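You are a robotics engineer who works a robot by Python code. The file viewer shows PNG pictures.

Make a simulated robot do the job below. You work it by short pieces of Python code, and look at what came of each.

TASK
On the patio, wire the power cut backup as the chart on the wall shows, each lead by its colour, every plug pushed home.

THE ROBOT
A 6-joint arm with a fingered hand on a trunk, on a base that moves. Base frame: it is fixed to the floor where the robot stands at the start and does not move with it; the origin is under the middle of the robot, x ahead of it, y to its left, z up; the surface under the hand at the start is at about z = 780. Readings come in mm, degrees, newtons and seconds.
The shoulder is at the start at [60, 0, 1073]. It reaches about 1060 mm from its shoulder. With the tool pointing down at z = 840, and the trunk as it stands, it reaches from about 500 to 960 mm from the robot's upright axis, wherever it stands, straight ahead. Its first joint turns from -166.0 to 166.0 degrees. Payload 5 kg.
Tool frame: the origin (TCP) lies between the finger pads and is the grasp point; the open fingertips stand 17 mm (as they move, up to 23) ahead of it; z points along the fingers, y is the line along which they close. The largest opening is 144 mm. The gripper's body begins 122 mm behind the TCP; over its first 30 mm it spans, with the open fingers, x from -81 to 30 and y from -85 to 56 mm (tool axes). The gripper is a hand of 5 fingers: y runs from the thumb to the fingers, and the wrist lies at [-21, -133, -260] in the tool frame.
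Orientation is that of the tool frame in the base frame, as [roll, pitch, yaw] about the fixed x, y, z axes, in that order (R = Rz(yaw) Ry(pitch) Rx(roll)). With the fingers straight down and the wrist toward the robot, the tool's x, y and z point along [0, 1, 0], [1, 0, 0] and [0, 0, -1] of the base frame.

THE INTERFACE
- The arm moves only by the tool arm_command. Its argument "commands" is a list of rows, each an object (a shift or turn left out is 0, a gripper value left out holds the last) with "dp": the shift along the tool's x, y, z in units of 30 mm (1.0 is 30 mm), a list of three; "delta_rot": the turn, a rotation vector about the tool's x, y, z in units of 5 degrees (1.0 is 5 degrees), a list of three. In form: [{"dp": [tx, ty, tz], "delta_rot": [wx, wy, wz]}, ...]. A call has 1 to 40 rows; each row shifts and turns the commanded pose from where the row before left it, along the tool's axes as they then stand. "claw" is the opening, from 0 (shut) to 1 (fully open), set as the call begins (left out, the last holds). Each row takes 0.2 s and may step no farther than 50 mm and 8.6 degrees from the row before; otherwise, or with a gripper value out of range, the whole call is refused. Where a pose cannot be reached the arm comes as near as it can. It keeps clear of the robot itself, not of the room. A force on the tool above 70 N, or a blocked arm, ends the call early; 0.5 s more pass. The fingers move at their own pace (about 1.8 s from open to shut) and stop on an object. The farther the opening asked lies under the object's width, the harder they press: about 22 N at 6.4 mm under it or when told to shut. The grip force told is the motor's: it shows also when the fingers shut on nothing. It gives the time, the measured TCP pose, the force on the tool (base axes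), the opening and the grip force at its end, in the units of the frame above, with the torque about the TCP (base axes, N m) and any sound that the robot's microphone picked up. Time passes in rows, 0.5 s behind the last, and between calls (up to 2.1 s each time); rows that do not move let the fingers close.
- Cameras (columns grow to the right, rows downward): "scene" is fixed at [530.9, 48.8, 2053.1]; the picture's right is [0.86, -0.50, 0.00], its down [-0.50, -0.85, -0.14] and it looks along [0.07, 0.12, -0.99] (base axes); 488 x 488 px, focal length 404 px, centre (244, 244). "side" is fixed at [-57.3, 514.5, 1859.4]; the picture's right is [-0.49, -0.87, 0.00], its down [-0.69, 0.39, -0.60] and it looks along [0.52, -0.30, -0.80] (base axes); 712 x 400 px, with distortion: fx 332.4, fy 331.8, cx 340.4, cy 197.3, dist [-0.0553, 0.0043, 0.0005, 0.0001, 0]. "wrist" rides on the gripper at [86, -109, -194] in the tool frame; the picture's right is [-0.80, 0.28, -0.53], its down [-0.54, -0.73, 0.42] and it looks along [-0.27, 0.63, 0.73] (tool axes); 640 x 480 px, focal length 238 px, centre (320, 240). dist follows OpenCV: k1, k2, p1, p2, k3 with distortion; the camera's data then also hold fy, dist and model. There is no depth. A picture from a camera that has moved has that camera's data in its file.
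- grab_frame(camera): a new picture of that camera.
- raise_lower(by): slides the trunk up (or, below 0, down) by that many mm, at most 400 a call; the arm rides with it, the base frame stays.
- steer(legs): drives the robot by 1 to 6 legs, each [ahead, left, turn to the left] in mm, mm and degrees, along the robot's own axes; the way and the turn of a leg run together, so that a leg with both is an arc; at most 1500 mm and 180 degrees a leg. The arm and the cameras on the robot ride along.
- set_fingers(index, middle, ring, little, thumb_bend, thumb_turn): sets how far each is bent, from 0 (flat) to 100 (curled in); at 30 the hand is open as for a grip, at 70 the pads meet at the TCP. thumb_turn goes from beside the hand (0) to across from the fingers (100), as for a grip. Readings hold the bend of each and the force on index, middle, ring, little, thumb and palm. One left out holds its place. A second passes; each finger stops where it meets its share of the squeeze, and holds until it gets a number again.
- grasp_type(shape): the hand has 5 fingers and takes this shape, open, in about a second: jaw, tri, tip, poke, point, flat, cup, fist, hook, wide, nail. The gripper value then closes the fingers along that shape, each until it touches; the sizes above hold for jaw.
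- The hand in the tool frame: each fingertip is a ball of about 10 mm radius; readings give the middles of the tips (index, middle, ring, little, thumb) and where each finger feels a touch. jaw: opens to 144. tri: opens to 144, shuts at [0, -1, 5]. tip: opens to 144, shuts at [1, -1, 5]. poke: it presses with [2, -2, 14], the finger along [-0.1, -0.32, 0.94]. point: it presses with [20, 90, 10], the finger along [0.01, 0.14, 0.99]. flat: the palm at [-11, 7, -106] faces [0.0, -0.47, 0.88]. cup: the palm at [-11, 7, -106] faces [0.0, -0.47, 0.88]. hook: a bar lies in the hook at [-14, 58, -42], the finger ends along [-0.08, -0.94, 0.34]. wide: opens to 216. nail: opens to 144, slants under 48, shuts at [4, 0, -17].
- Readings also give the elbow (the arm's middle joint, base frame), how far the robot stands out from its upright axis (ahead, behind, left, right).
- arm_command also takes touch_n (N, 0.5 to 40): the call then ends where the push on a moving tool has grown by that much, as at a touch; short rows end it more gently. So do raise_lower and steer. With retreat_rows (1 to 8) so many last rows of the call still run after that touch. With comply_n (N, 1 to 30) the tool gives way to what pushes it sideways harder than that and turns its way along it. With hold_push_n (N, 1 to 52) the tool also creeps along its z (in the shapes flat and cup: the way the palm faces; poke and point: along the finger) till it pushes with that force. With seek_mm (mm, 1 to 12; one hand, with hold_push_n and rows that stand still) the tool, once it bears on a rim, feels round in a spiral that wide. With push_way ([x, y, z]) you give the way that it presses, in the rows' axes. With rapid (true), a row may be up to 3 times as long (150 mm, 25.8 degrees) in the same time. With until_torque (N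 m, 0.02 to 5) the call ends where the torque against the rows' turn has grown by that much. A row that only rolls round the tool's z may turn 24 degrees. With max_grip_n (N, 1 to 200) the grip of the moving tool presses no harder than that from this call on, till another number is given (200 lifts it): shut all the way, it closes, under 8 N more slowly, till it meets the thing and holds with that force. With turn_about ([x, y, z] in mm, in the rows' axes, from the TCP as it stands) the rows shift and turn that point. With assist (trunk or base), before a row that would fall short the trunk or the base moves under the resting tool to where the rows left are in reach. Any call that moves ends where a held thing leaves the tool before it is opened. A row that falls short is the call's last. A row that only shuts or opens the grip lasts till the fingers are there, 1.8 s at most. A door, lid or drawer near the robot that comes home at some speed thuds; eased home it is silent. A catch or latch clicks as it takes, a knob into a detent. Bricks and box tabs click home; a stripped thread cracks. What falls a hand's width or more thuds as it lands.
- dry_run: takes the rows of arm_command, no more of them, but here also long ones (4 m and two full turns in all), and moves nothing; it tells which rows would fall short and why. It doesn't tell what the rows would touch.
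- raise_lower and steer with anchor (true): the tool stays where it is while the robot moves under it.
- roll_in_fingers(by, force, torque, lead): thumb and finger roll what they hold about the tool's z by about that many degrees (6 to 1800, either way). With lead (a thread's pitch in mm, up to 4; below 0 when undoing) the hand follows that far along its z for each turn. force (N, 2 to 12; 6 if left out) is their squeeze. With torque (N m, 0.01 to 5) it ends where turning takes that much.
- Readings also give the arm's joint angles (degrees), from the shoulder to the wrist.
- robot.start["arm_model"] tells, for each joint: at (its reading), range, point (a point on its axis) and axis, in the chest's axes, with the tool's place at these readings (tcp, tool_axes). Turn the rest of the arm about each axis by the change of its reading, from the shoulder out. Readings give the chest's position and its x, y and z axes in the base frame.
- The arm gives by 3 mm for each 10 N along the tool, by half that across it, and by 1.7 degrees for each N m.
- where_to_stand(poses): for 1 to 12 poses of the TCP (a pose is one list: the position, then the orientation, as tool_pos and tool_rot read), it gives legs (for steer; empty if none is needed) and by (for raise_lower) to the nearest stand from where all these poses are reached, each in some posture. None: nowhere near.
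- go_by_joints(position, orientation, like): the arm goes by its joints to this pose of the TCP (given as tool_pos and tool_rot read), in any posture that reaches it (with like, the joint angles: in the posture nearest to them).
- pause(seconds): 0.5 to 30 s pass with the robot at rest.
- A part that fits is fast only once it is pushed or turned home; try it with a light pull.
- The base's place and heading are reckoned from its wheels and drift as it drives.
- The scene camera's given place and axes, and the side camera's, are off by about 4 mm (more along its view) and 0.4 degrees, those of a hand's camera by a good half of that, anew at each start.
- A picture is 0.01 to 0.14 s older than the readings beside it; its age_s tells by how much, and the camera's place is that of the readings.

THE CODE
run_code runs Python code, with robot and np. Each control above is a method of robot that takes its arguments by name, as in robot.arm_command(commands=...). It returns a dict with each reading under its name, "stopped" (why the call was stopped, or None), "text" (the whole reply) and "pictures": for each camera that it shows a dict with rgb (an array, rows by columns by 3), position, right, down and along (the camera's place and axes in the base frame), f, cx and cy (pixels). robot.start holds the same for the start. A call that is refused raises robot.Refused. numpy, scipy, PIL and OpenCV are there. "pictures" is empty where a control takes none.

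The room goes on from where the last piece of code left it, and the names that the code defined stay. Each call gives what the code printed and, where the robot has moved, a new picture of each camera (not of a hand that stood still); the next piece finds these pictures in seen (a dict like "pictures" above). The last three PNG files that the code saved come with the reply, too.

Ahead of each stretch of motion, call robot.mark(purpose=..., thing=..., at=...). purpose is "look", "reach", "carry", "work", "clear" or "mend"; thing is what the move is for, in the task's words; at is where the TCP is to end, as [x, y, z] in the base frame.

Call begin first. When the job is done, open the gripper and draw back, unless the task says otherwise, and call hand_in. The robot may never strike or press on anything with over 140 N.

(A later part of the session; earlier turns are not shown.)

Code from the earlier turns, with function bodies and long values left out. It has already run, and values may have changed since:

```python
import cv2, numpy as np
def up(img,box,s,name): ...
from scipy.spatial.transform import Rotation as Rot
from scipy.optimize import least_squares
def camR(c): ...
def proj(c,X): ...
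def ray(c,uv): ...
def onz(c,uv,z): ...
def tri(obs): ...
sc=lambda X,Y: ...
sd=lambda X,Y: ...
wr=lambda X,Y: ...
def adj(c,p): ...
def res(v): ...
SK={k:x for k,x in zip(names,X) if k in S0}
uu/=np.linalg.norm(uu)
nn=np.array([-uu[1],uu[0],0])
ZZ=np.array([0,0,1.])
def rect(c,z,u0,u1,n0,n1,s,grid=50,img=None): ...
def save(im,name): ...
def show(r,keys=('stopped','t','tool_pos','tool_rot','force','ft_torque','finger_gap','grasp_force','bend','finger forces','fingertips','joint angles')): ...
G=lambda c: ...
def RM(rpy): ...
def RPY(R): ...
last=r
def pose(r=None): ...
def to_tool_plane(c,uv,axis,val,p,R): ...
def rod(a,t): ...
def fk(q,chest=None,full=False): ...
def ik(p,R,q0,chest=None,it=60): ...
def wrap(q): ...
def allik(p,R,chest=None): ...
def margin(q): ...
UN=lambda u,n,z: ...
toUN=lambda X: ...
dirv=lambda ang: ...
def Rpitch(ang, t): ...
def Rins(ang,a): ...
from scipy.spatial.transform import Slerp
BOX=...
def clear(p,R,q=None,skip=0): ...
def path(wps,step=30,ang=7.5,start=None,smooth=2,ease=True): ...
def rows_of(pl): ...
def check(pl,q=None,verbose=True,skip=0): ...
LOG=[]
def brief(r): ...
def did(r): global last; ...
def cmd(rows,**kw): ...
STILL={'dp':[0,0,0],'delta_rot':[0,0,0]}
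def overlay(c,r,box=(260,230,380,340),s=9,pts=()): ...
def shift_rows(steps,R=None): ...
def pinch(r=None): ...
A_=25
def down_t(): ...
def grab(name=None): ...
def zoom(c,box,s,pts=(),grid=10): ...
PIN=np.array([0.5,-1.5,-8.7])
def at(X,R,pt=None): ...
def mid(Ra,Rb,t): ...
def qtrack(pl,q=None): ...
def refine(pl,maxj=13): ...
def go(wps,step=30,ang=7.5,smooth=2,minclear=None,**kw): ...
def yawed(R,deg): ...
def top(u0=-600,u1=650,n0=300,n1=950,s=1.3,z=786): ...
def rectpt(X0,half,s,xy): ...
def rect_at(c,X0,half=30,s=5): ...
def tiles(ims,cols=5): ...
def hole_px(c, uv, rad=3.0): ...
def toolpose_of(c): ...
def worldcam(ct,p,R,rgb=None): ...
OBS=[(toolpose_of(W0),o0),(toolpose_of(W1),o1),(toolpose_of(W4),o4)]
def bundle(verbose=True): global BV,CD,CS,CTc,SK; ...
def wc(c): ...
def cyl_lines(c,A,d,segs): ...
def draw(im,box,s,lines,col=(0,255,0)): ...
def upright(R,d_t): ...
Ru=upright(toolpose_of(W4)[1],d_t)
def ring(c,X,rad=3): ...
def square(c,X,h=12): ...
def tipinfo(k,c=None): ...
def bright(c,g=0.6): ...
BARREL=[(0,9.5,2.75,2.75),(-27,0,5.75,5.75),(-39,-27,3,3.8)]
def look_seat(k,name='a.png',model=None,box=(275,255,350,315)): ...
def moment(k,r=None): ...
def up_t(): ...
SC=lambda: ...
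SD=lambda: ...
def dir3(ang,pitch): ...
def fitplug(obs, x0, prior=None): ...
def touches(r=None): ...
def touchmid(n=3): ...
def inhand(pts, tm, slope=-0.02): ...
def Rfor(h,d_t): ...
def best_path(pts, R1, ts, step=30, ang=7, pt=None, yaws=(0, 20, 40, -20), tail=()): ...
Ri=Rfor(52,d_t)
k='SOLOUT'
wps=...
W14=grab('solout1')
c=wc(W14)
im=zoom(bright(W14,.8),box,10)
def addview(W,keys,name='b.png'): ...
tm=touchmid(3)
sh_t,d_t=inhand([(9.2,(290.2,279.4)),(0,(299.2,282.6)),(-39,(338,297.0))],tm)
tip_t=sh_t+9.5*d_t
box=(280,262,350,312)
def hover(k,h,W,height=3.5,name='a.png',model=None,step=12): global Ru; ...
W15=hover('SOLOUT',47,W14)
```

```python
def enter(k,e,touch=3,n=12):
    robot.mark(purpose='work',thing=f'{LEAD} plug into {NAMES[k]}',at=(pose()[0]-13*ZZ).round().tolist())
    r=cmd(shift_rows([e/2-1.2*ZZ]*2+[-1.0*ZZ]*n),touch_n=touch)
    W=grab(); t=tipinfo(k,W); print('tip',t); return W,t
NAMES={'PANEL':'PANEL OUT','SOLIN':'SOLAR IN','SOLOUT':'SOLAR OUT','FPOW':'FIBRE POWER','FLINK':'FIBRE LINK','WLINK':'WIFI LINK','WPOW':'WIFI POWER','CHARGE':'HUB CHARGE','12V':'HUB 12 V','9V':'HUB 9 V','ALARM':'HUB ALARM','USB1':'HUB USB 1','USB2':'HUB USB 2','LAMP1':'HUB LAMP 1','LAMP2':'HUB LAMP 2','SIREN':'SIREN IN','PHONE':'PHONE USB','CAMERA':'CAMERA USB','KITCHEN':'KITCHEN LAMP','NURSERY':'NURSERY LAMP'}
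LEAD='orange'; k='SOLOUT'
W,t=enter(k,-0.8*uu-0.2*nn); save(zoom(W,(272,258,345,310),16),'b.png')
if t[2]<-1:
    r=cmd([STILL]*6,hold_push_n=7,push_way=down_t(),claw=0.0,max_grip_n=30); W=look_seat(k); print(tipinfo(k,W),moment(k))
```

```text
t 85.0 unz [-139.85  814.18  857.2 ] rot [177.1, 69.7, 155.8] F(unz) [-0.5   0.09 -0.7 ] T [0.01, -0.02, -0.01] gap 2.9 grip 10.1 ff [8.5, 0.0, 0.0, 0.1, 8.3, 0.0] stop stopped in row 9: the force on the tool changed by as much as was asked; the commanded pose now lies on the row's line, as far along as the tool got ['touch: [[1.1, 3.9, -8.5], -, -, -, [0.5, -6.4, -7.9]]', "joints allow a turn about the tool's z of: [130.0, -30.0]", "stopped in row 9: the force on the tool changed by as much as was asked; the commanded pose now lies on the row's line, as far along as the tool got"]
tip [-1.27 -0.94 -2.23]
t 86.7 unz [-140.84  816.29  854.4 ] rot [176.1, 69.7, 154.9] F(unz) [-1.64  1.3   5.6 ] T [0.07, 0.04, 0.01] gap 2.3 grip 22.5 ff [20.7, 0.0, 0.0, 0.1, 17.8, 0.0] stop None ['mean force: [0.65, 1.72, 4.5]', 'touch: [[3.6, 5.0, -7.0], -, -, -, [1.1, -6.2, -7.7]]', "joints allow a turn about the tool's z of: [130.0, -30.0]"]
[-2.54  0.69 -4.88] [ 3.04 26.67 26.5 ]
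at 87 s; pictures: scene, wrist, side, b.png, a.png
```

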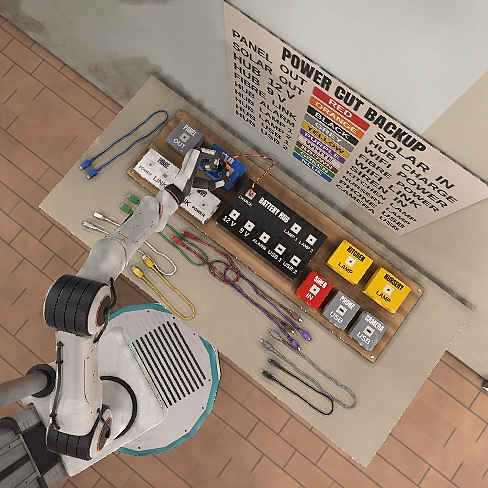

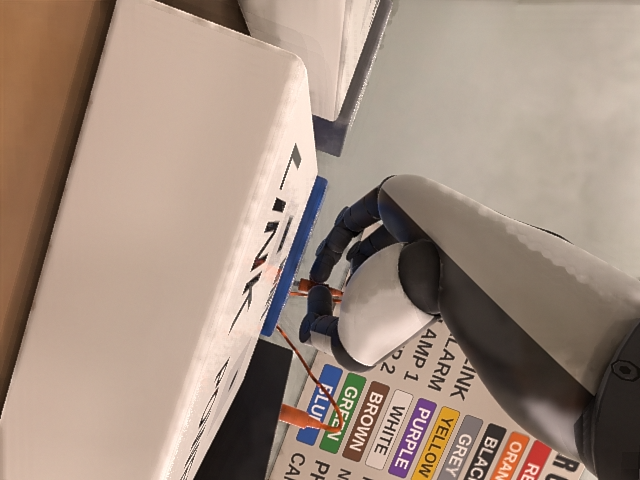

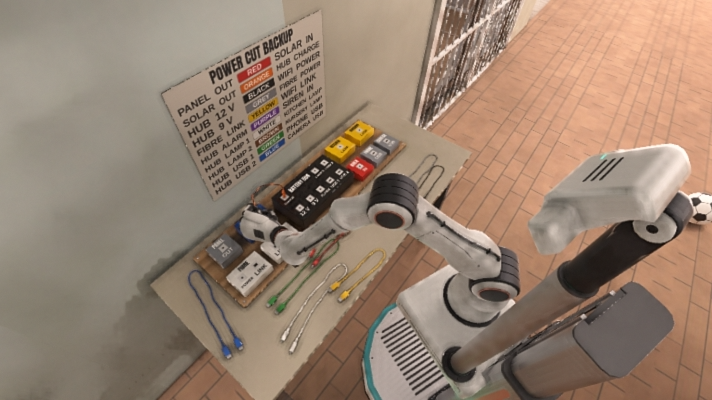

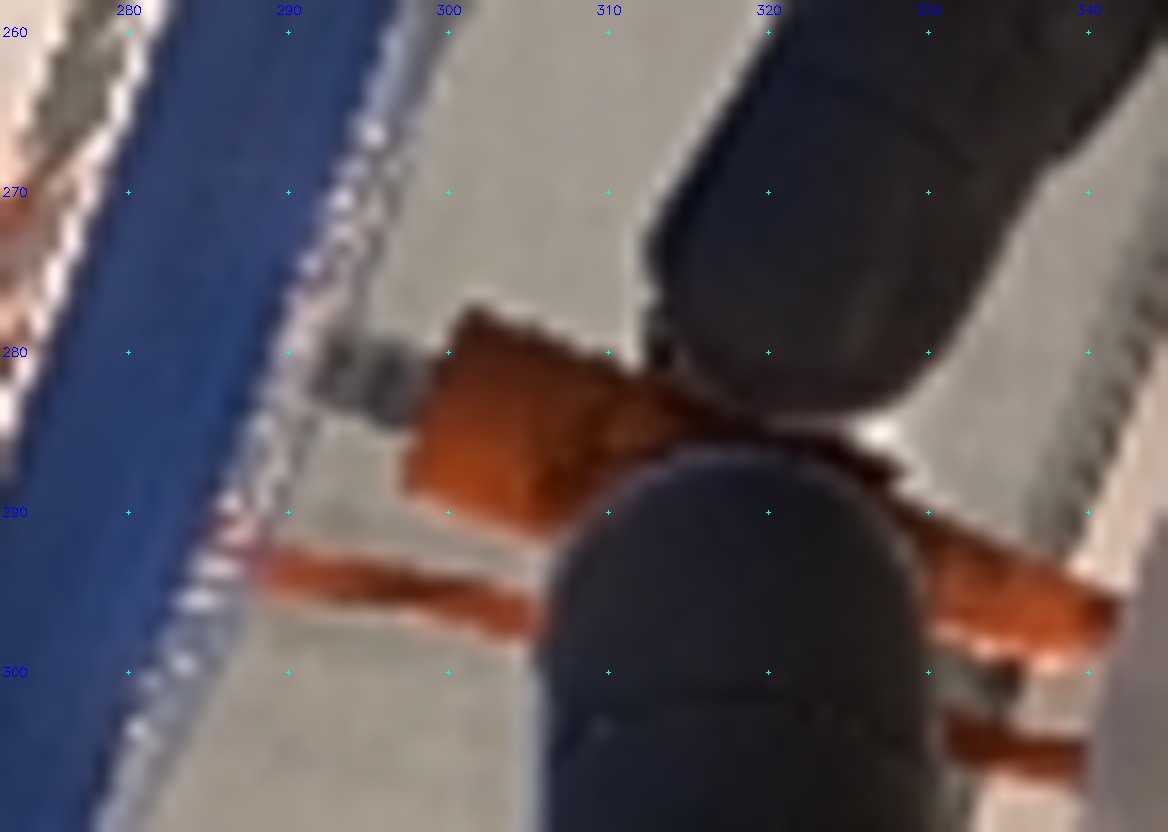

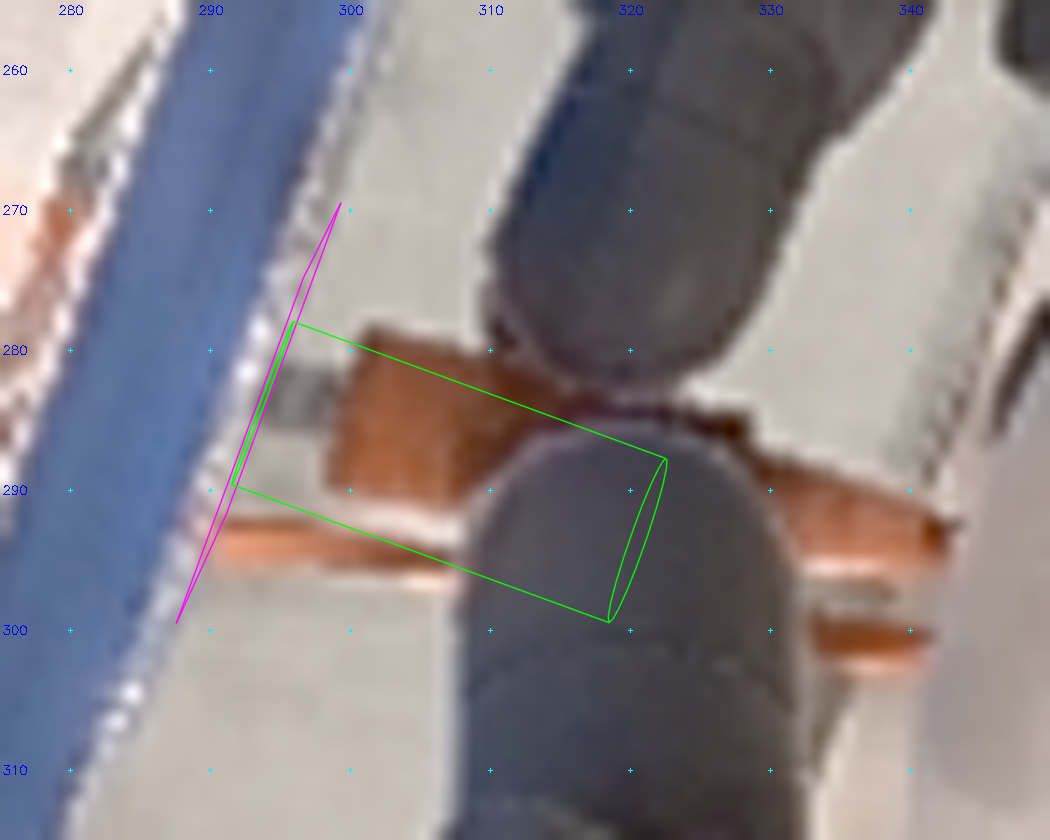

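```python
def losdirs(k,W):
    los=SK[k]-wc(W)['position'];los[2]=0;los/=np.linalg.norm(los); return los,np.cross(ZZ,los)
los,lf=losdirs(k,W); y=pose()[1][:,1]
r=cmd(shift_rows([-0.7*lf]*5)+[STILL]*3,hold_push_n=6,push_way=down_t()); W=look_seat(k); print(tipinfo(k,W),moment(k),r['fingertips'])
```

```text
t 88.8 unz [-137.94  814.92  851.9 ] rot [176.6, 69.7, 155.5] F(unz) [-0.48  0.95  0.6 ] T [0.01, 0.04, -0.03] gap 1.1 grip 22.0 ff [22.8, 0.0, 0.0, 0.1, 20.1, 0.1] stop None ['mean force: [1.21, 5.48, 4.29]', 'touch: [[3.3, 4.9, -7.6], -, -, -, [1.2, -5.9, -7.2]]', "joints allow a turn about the tool's z of: [130.0, -30.0]"]
[ 0.81 -0.05 -7.59] [-49.9   10.36 -21.67] [[4.9, 11.0, -15.5], [-11.8, -4.0, -83.5], [-35.8, -5.6, -92.9], [-51.7, -6.9, -100.3], [5.3, -14.2, -17.5]]
at 89 s; pictures: scene, wrist, side, a.png
```

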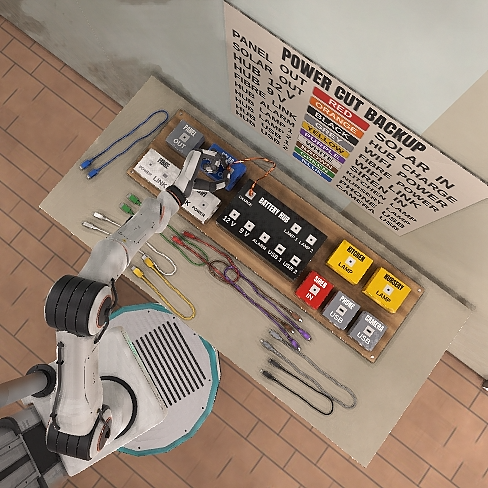

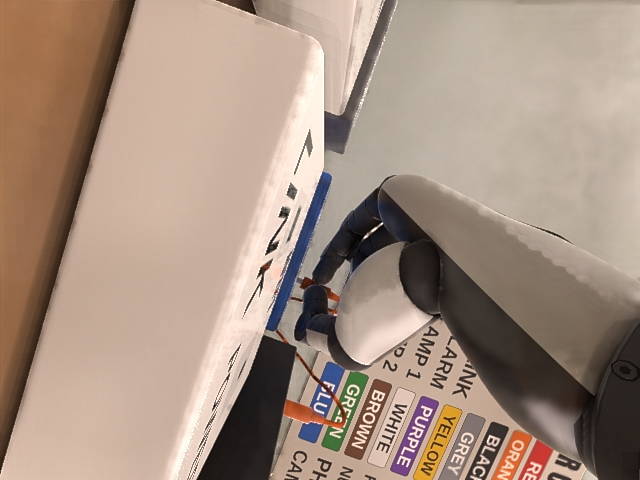

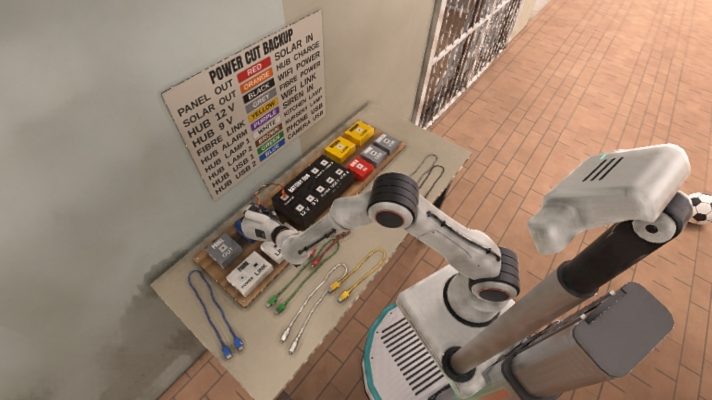

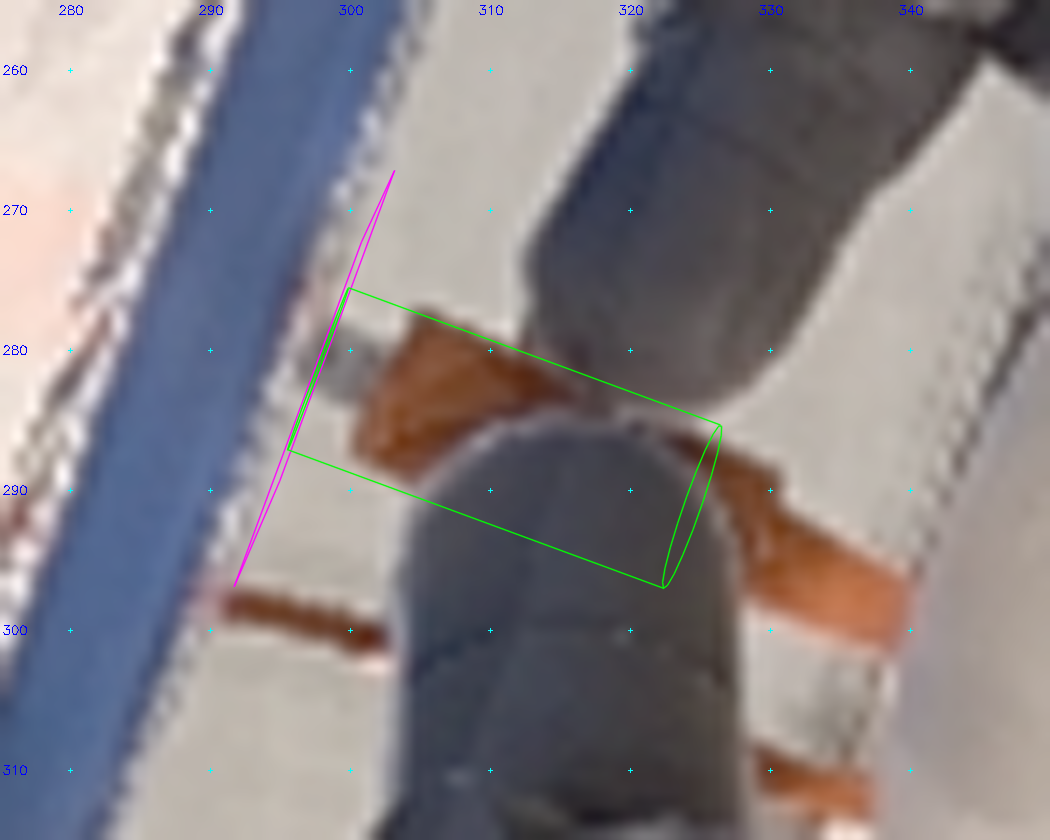

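```python
r=cmd(shift_rows([0.4*lf-0.3*los]*3+[-0.3*los]*3)+[STILL]*3,hold_push_n=22,push_way=down_t()); W=look_seat(k); print(tipinfo(k,W),moment(k),r['fingertips'])
```

```text
t 91.2 unz [-139.06  816.98  838.7 ] rot [175.3, 69.8, 154.1] F(unz) [ 0.15  0.37 17.2 ] T [0.11, 0.1, 0.0] gap 1.0 grip 22.3 ff [29.4, 0.0, 0.0, 0.0, 21.7, 0.1] stop None ['mean force: [2.26, -0.05, 16.8]', 'touch: [[1.5, 5.4, -7.5], -, -, -, [0.3, -5.9, -7.0]]', "joints allow a turn about the tool's z of: [130.0, -30.0]", 'heard: snap']
[ -0.22   1.27 -19.46] [96.74 68.04  0.26] [[3.4, 11.2, -13.8], [-11.8, -4.0, -83.5], [-35.8, -5.6, -92.9], [-51.7, -6.9, -100.3], [1.7, -14.0, -16.5]]
at 91 s; pictures: scene, wrist, side, a.png
```

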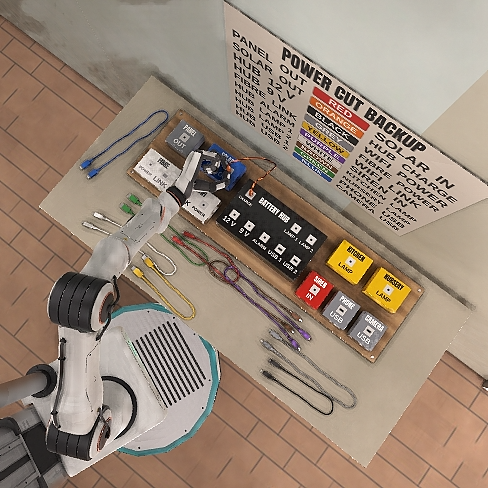

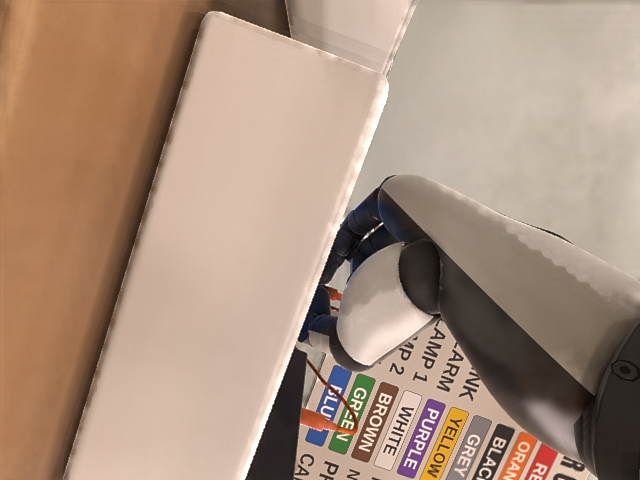

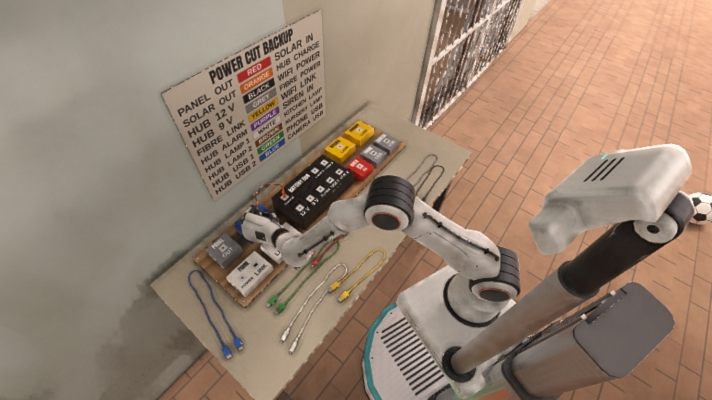

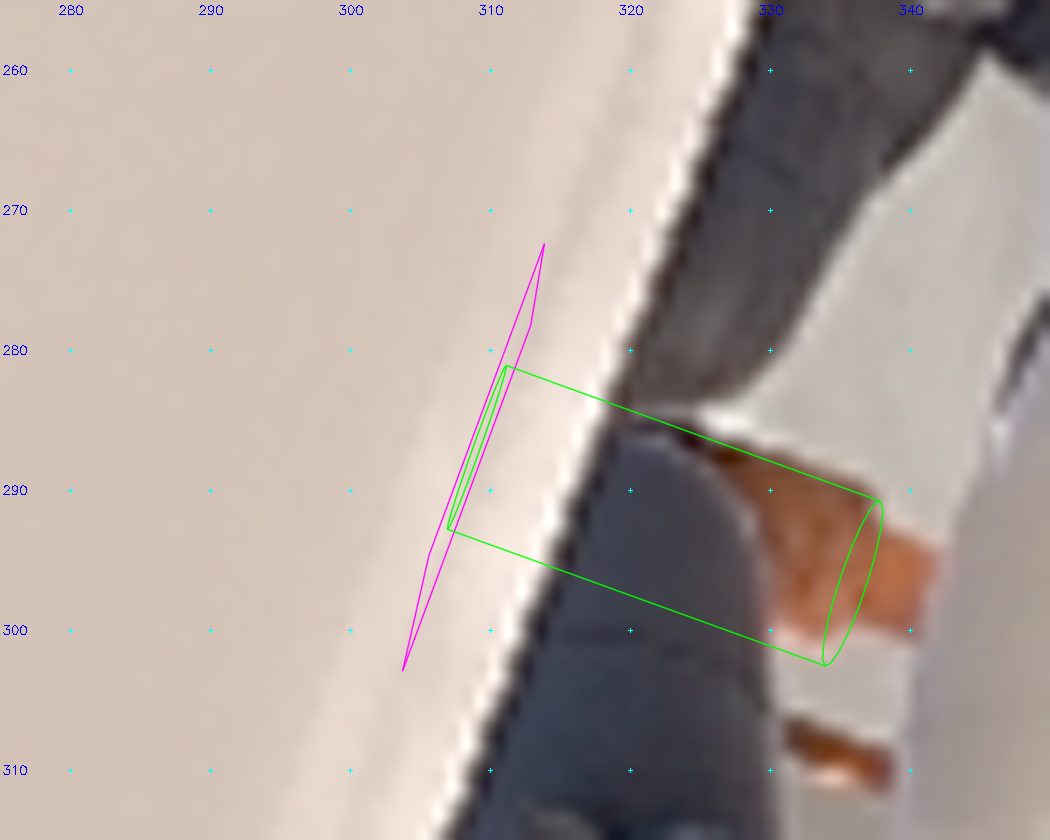

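```python
r=cmd(shift_rows([2.2*ZZ+0.3*los]*3)+[STILL]*5,hold_push_n=2.5,push_way=up_t())
W=look_seat(k)
```

```text
t 92.9 unz [-139.21  814.99  844.8 ] rot [177.3, 69.7, 156.1] F(unz) [-2.59  4.04 -2.4 ] T [0.04, -0.1, 0.01] gap 0.8 grip 22.5 ff [22.9, 0.1, 0.0, 0.0, 17.6, 0.0] stop None ['mean force: [3.36, 3.51, -2.94]', 'touch: [[3.8, 4.7, -6.3], -, -, -, [1.6, -6.3, -6.8]]', "joints allow a turn about the tool's z of: [130.0, -30.0]"]
at 93 s; pictures: scene, wrist, side, a.png
```

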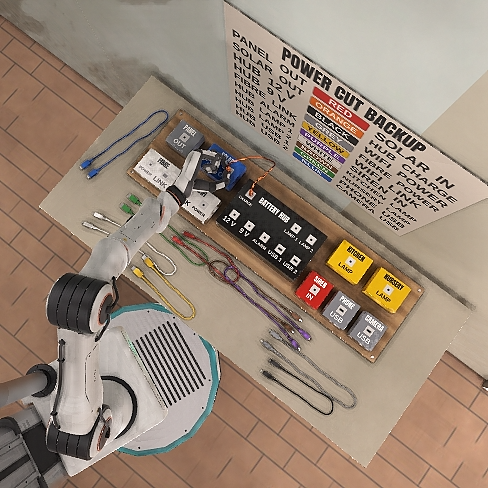

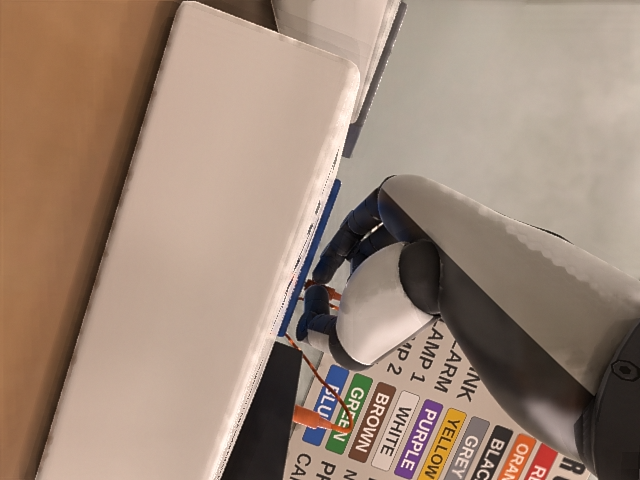

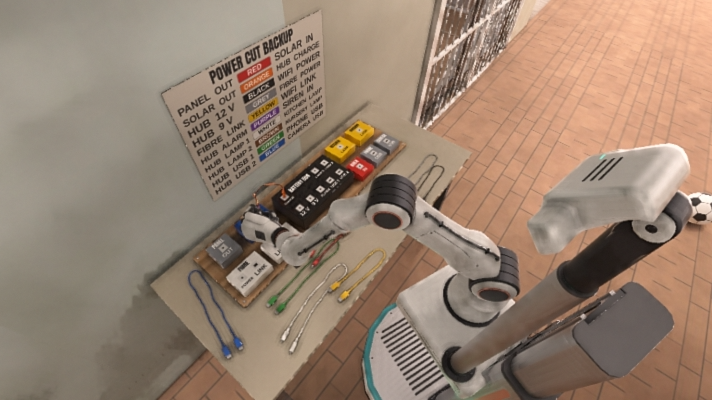

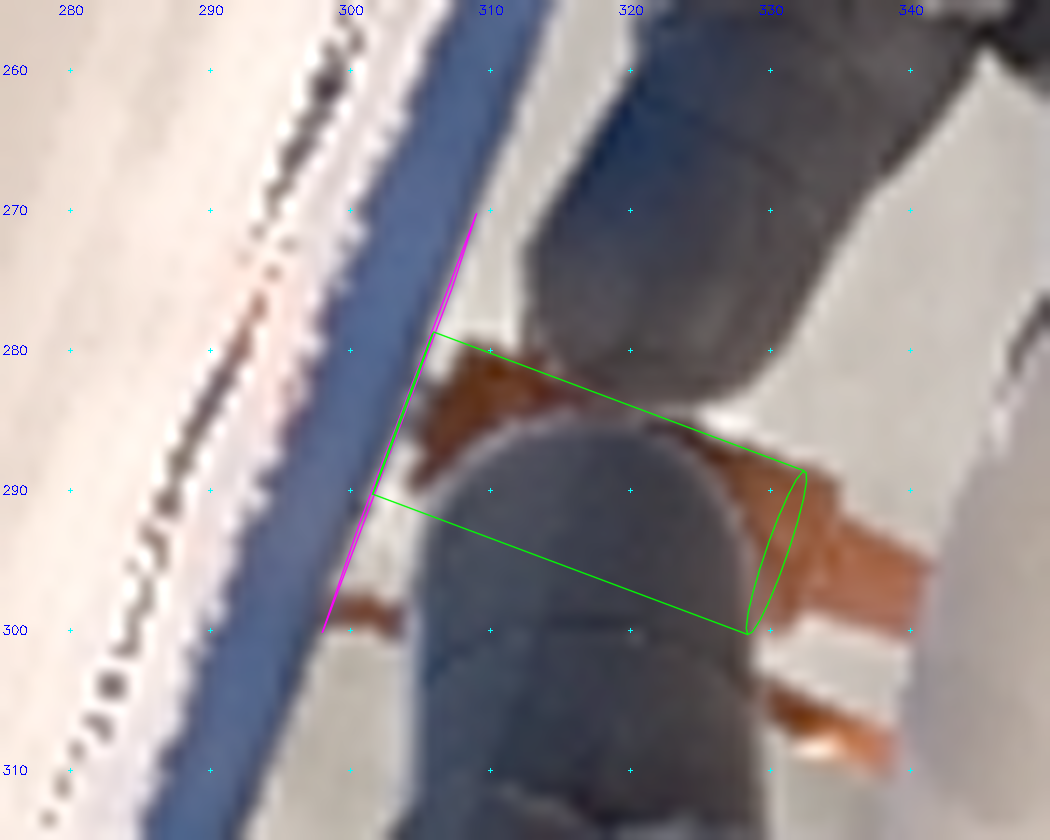

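```python
robot.mark(purpose='clear',thing='orange plug in SOLAR OUT',at=(pose()[0]-40*dirv(47)+30*ZZ).round().tolist())
r=cmd([STILL]*3,claw=0.16)
W=look_seat(k); save(zoom(W,(285,262,345,310),18),'b.png')
```

```text
t 95.7 unz [-138.63  815.09  845.5 ] rot [177.3, 69.7, 156.1] F(unz) [-0.11 -0.28 -0.9 ] T [0.02, 0.01, 0.01] gap 23.4 grip 0.0 ff [0.0, 0.0, 0.0, 0.0, 0.0, 0.1] stop None ['mean force: [0.06, 0.6, -0.38]', "joints allow a turn about the tool's z of: [130.0, -30.0]"]
at 96 s; pictures: scene, wrist, side, a.png, b.png
```

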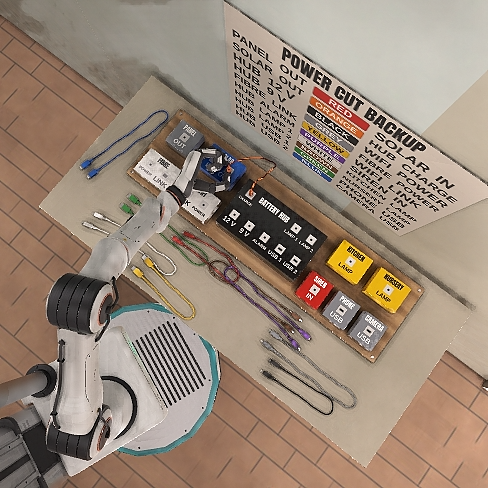

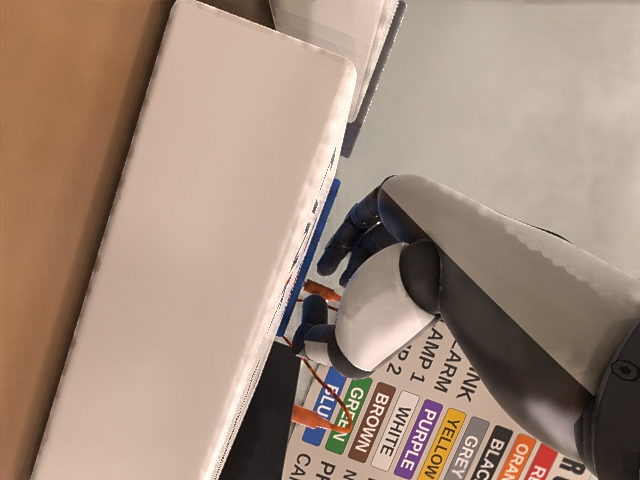

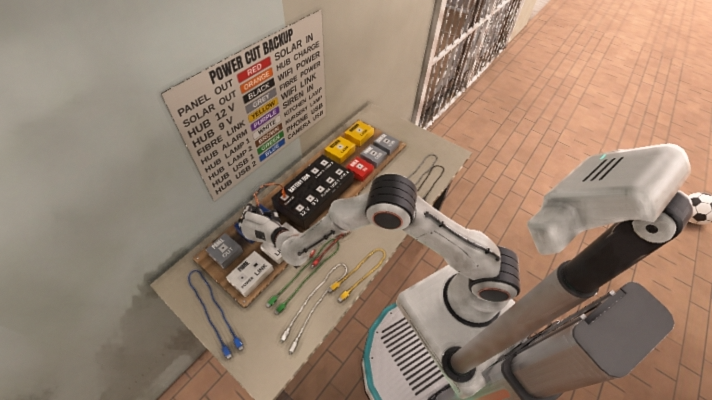

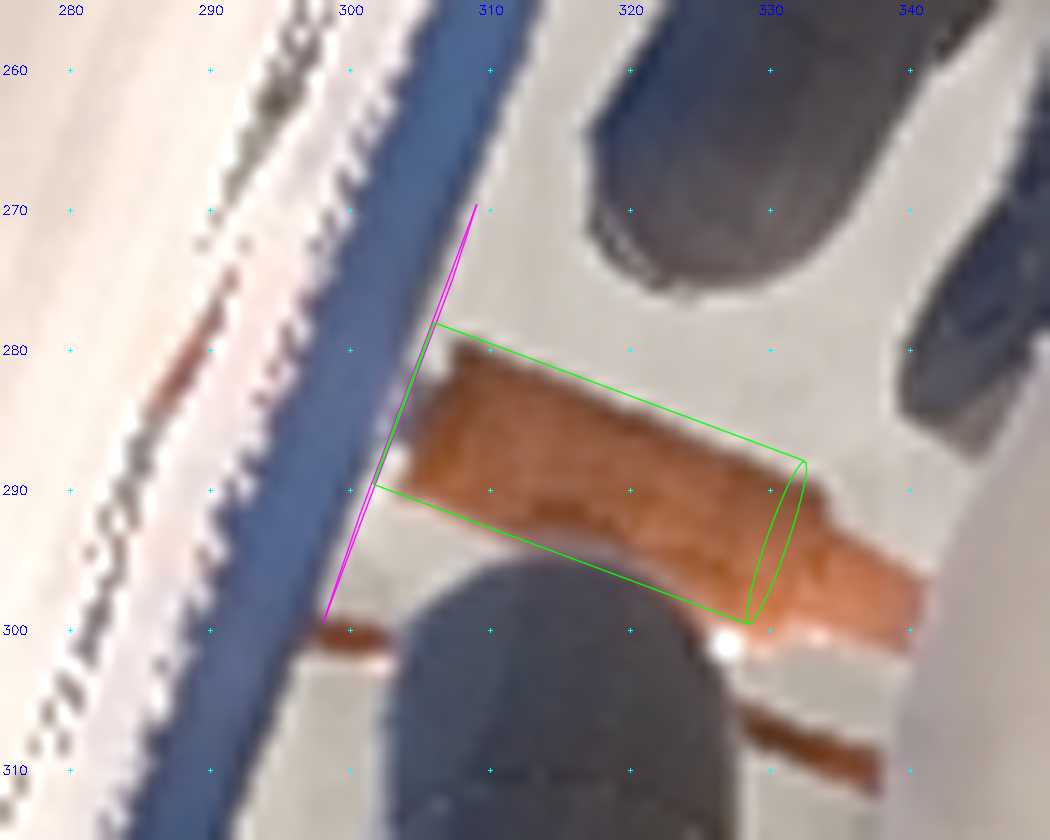

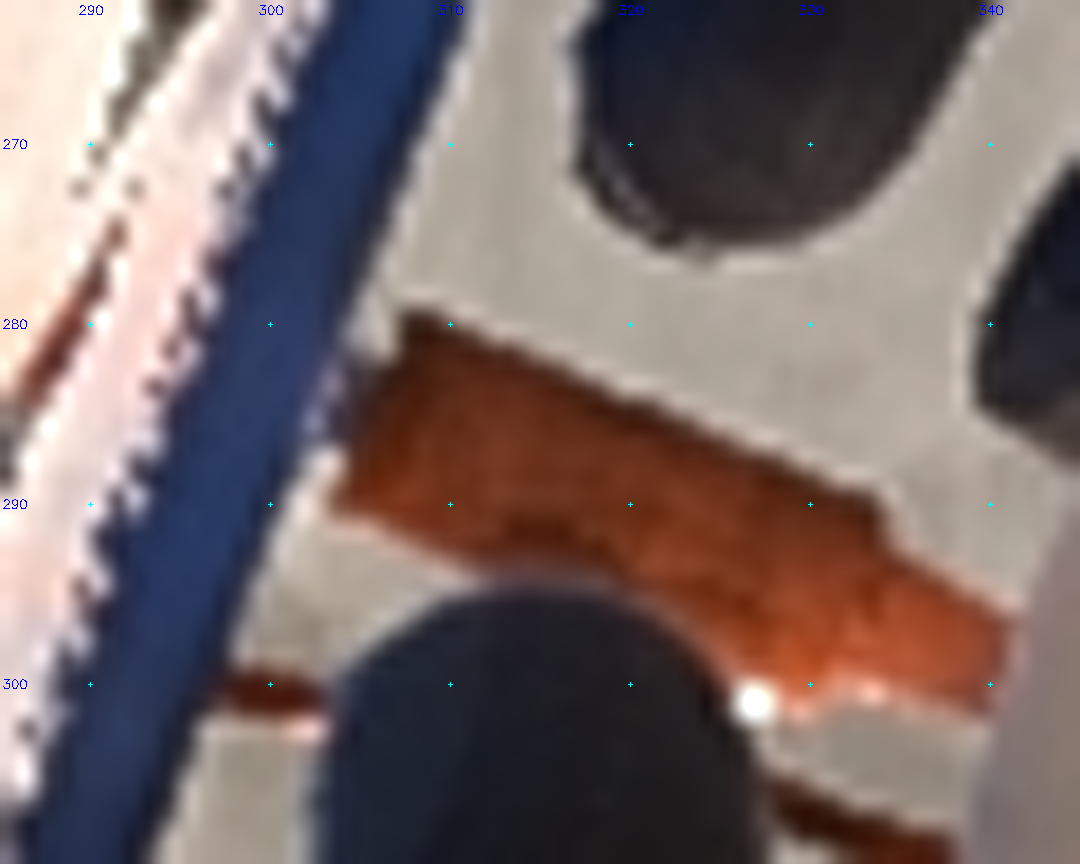

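```python
save(zoom(W14,(190,370,290,440),12),'c.png')
robot.mark(purpose='work',thing='orange plug into SOLAR OUT',at=(pose()[0]+5*ZZ).round().tolist())
def axis_off(k,W,zrel=20,pt=np.array([4,-1.8,-15.5])):
    p,R=toolpose_of(W); e=SK[k]+zrel*ZZ-(p+R@pt); return e
e=axis_off(k,W,21); print(toUN(e))
r=cmd(shift_rows([e/3]*3)+[STILL]*4,claw=0.0,max_grip_n=16)
W=look_seat(k,'b.png')
r=cmd([STILL]*6,hold_push_n=12,push_way=down_t()); W=look_seat(k)
```

```text
[4.21 6.29 6.88]
t 97.6 unz [-133.98  819.48  852.7 ] rot [176.9, 69.5, 155.6] F(unz) [-1.88  1.5   0.5 ] T [0.02, -0.05, -0.06] gap 4.3 grip 16.4 ff [13.3, 0.0, 0.0, 0.0, 11.1, 0.0] stop None ['mean force: [0.21, 1.21, 0.13]', 'touch: [[3.4, 4.4, -14.7], -, -, -, [1.7, -6.4, -16.5]]', "joints allow a turn about the tool's z of: [130.0, -30.0]"]
t 98.9 unz [-135.01  821.5   848.5 ] rot [175.8, 69.7, 154.8] F(unz) [-2.84  0.16 10.8 ] T [0.07, 0.13, -0.04] gap 4.5 grip 16.1 ff [14.6, 0.1, 0.0, 0.0, 12.4, 0.1] stop None ['mean force: [-0.54, 1.81, 7.95]', 'touch: [[4.7, 4.6, -14.4], -, -, -, [1.7, -5.6, -16.9]]', "joints allow a turn about the tool's z of: [130.0, -30.0]"]
at 99 s; pictures: scene, wrist, side, c.png, b.png, a.png
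```

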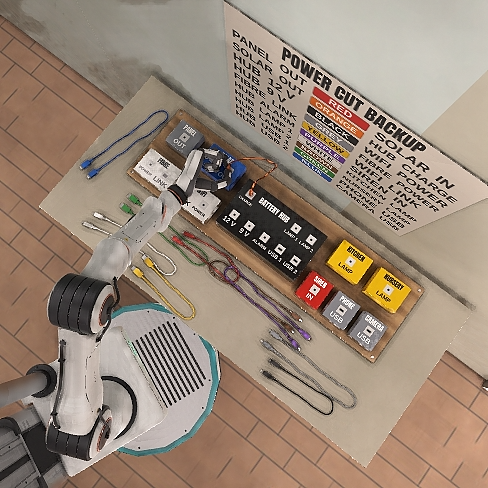

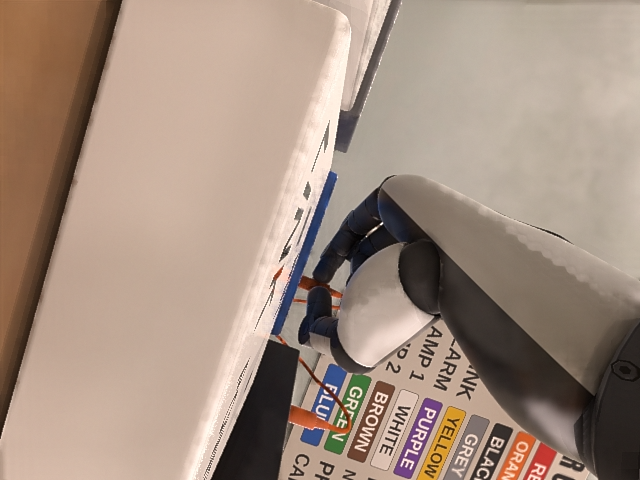

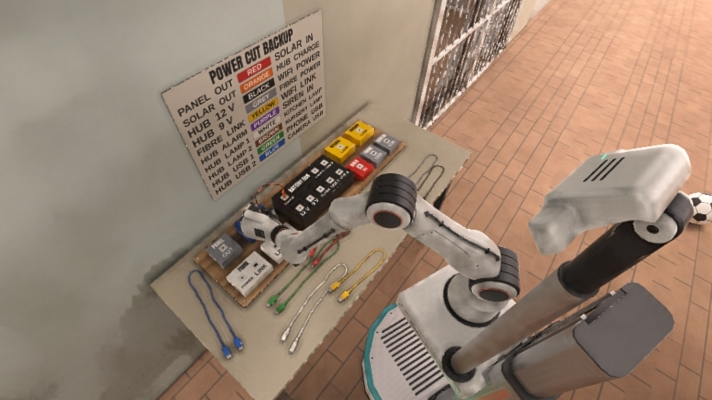

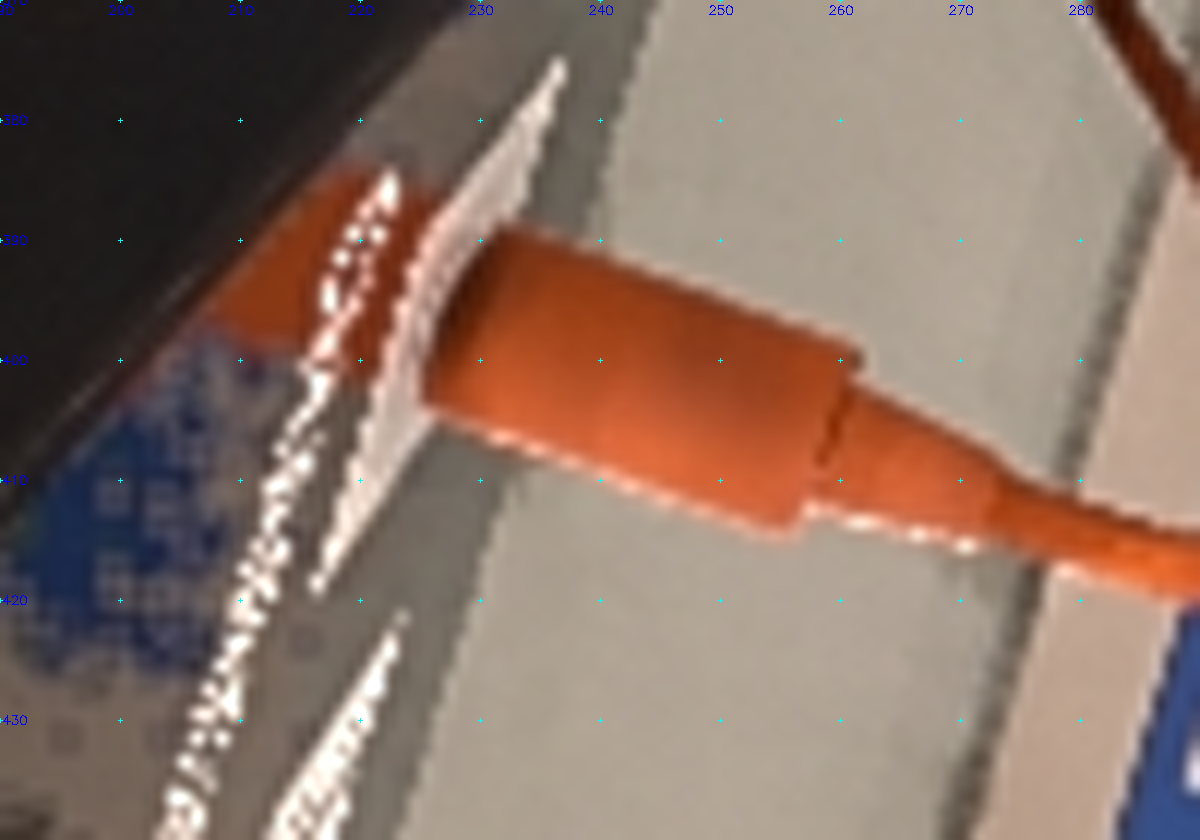

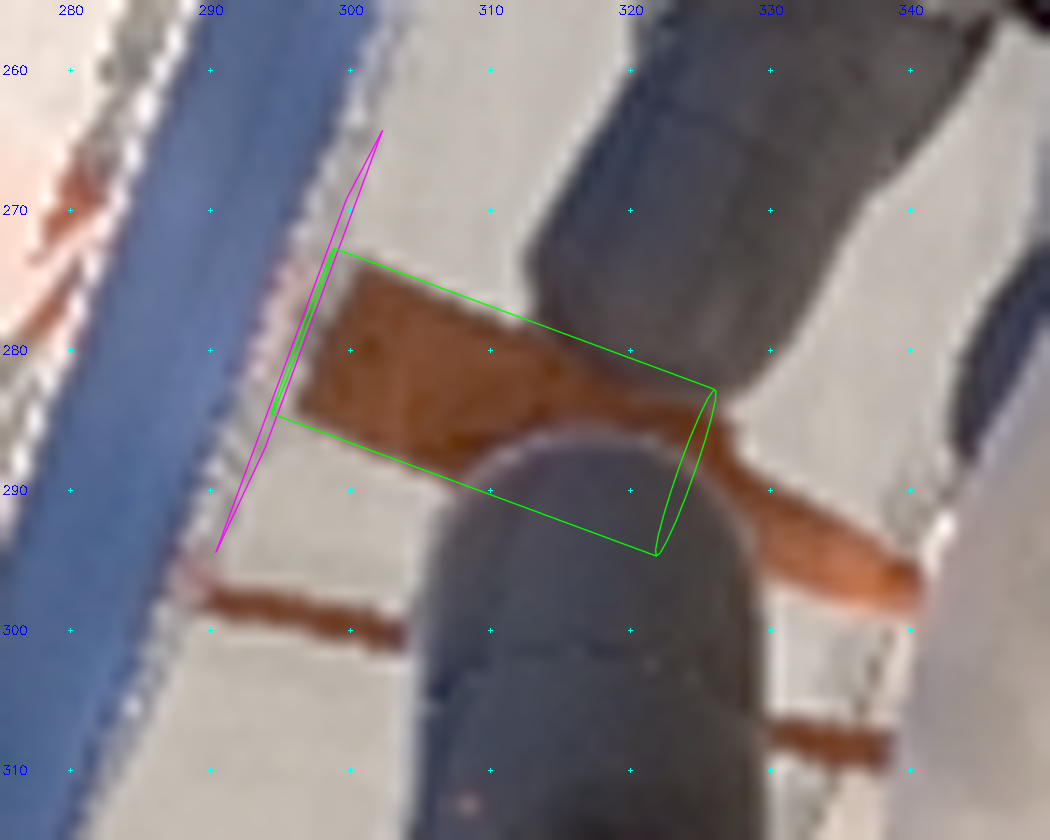

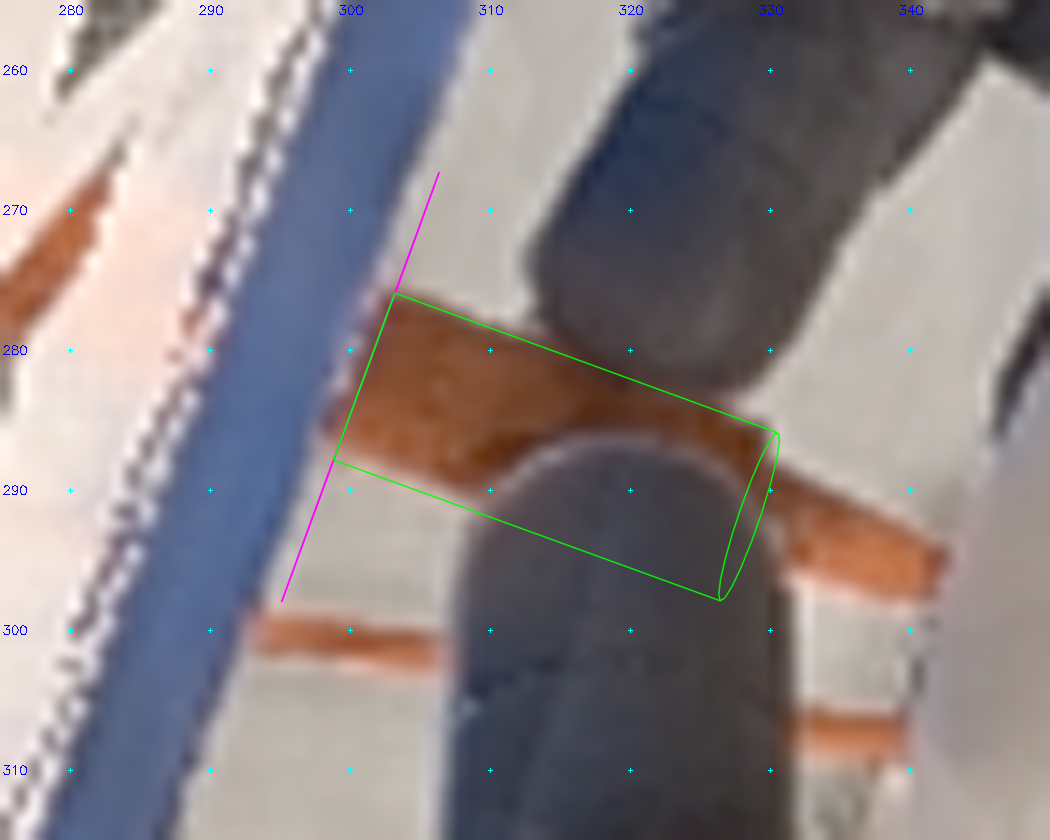

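```python
def ik_pos(X,pt,q):
    q=np.array(q,float)
    for _ in range(30):
        pp,RR,ps,ax=fk(q,None,True); Xp=pp+RR@pt; e=X-Xp
        if np.linalg.norm(e)<0.02: return q,True
        J=np.cross(ax[:3],Xp-ps[:3]).T; dq=np.linalg.solve(J.T@J+1*np.eye(3),J.T@e); m=np.abs(dq).max()
        if m>.3: dq*=.3/m
        q[[0,1,3]]+=np.degrees(dq)
    return q,False
def pick_q(p,R,sign=-1):
    qs=[q for q in allik(p,R) if q[5]*sign>0]; return qs[0] if qs else None
def jpath(pts,ts,end,pt=None,sign=-1,n=10,pre=(),post=(),step=30,ang=7.5):
    # pinch goes through pts while the wrist joints go evenly to those of the end pose
    pt=PIN if pt is None else pt
    p0,R0=pre[-1] if pre else pose(); q0=np.array(last['joint angles'],float)
    if pre: q0=qtrack(path(list(pre),step,ang))[0][-1]
    q1=pick_q(*end,sign); assert q1 is not None,'end out of reach'
    Xs=np.array([p0+R0@pt]+list(pts)+[end[0]+end[1]@pt]); T=np.r_[0,ts,1]; wps=list(pre); q=q0.copy()
    for i in range(len(Xs)-1):
        for f in np.linspace(0,1,n+1)[1:]:
            t=T[i]+(T[i+1]-T[i])*f; q[4:]=q0[4:]+(q1[4:]-q0[4:])*t
            q,ok=ik_pos(Xs[i]+(Xs[i+1]-Xs[i])*f,pt,q); assert ok,('no ik',i,f)
            wps.append(fk(q))
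    wps[-1]=end
    return wps+list(post)
def path(wps,step=30,ang=7.5,start=None,smooth=2):
    p0,R0=start or pose(); Ps=[p0];Rs=[R0];S=[0]
    for p1,R1 in wps:
        p1=np.array(p1,float); R1=Rs[-1] if R1 is None else R1
        S.append(S[-1]+1e-6+max(np.linalg.norm(p1-Ps[-1])/step,np.degrees(Rot.from_matrix(Rs[-1].T@R1).magnitude())/ang)); Ps.append(p1);Rs.append(R1)
    S=np.array(S);Ps=np.array(Ps); m=max(2,int(np.ceil(S[-1]*8))+1); s=np.linspace(0,S[-1],m)
    ps=np.c_[[np.interp(s,S,Ps[:,i]) for i in range(3)]].T; Rs=Slerp(S,Rot.from_matrix(np.array(Rs)))(np.clip(s,0,S[-1])).as_matrix(); k=int(8*smooth)
    if k>1 and m>8:
        pad=lambda A:np.concatenate([np.repeat(A[:1],k-1,0),A,np.repeat(A[-1:],k-1,0)])
        A=pad(ps);B=pad(Rs); m=len(A)-k+1
        ps=np.array([A[i:i+k].mean(0) for i in range(m)]); Rs=np.array([Rot.from_matrix(B[i:i+k]).mean().as_matrix() for i in range(m)])
    n=max(1,int(np.ceil((len(ps)-1)/8))); idx=np.round(np.linspace(0,len(ps)-1,n+1)).astype(int)
    return [(ps[i],Rs[i]) for i in idx]
def seated(k,z=39):
    a=toUN(SK[k]); BOX.append((a[0]-6,a[0]+6,a[1]-6,a[1]+6,a[2]+z))
seated('CHARGE')
# how deep is the first plug?
c=wc(W14)
for g in (0,1,2): print(g,[L[1] for L in cyl_lines(c,SK['CHARGE']+g*ZZ,-ZZ,[(0,-27,5.75,5.75)])[:2]])
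def release(k,h,claw=0.16,up=5):
    hd=dirv(h); robot.mark(purpose='clear',thing=f'{LEAD} plug in {NAMES[k]}',at=(pose()[0]-36*hd+(18+up)*ZZ).round().tolist())
    r=cmd([STILL]+shift_rows([up/2*ZZ-1*hd,up/2*ZZ-4*hd,-8*hd+2*ZZ,-11*hd+6*ZZ,-12*hd+10*ZZ]),claw=claw)
    seated(k); W=grab(); c=wc(W); box=(245,245,345,325); im=zoom(bright(W,.8),box,11); draw(im,box,11,cyl_lines(c,SK[k],-ZZ,BARREL[1:2])); save(im,'a.png'); return W
W=release('SOLOUT',47)
LEAD='red'
Rg=Rpitch(180,A_); X=UN(-140,538,835)
wps=jpath([UN(-180,740,940),UN(-165,620,930)],[.15,.7],at(X,Rg)); check(refine(path(wps,35,8)))
```

```text
0 [array([253.78, 414.14]), array([259.65, 398.2 ])]
1 [array([254.91, 414.55]), array([260.74, 398.59])]
2 [array([256.04, 414.96]), array([261.83, 398.99])]
t 101.3 unz [-157.45  792.65  865.8 ] rot [175.4, 69.8, 154.4] F(unz) [ 0.56 -1.3   0.  ] T [0.01, 0.0, -0.01] gap 24.7 grip 0.1 ff [0.1, 0.0, 0.0, 0.0, 0.0, 0.0] stop None ["joints allow a turn about the tool's z of: [140.0, -30.0]"]
rows 17 ik True margin 9 jump 20 |j6|min 1 clear (22.7, 0) end [-27.  16. 138. -42. -25.  73.]
at 101 s; pictures: scene, wrist, side, a.png
```

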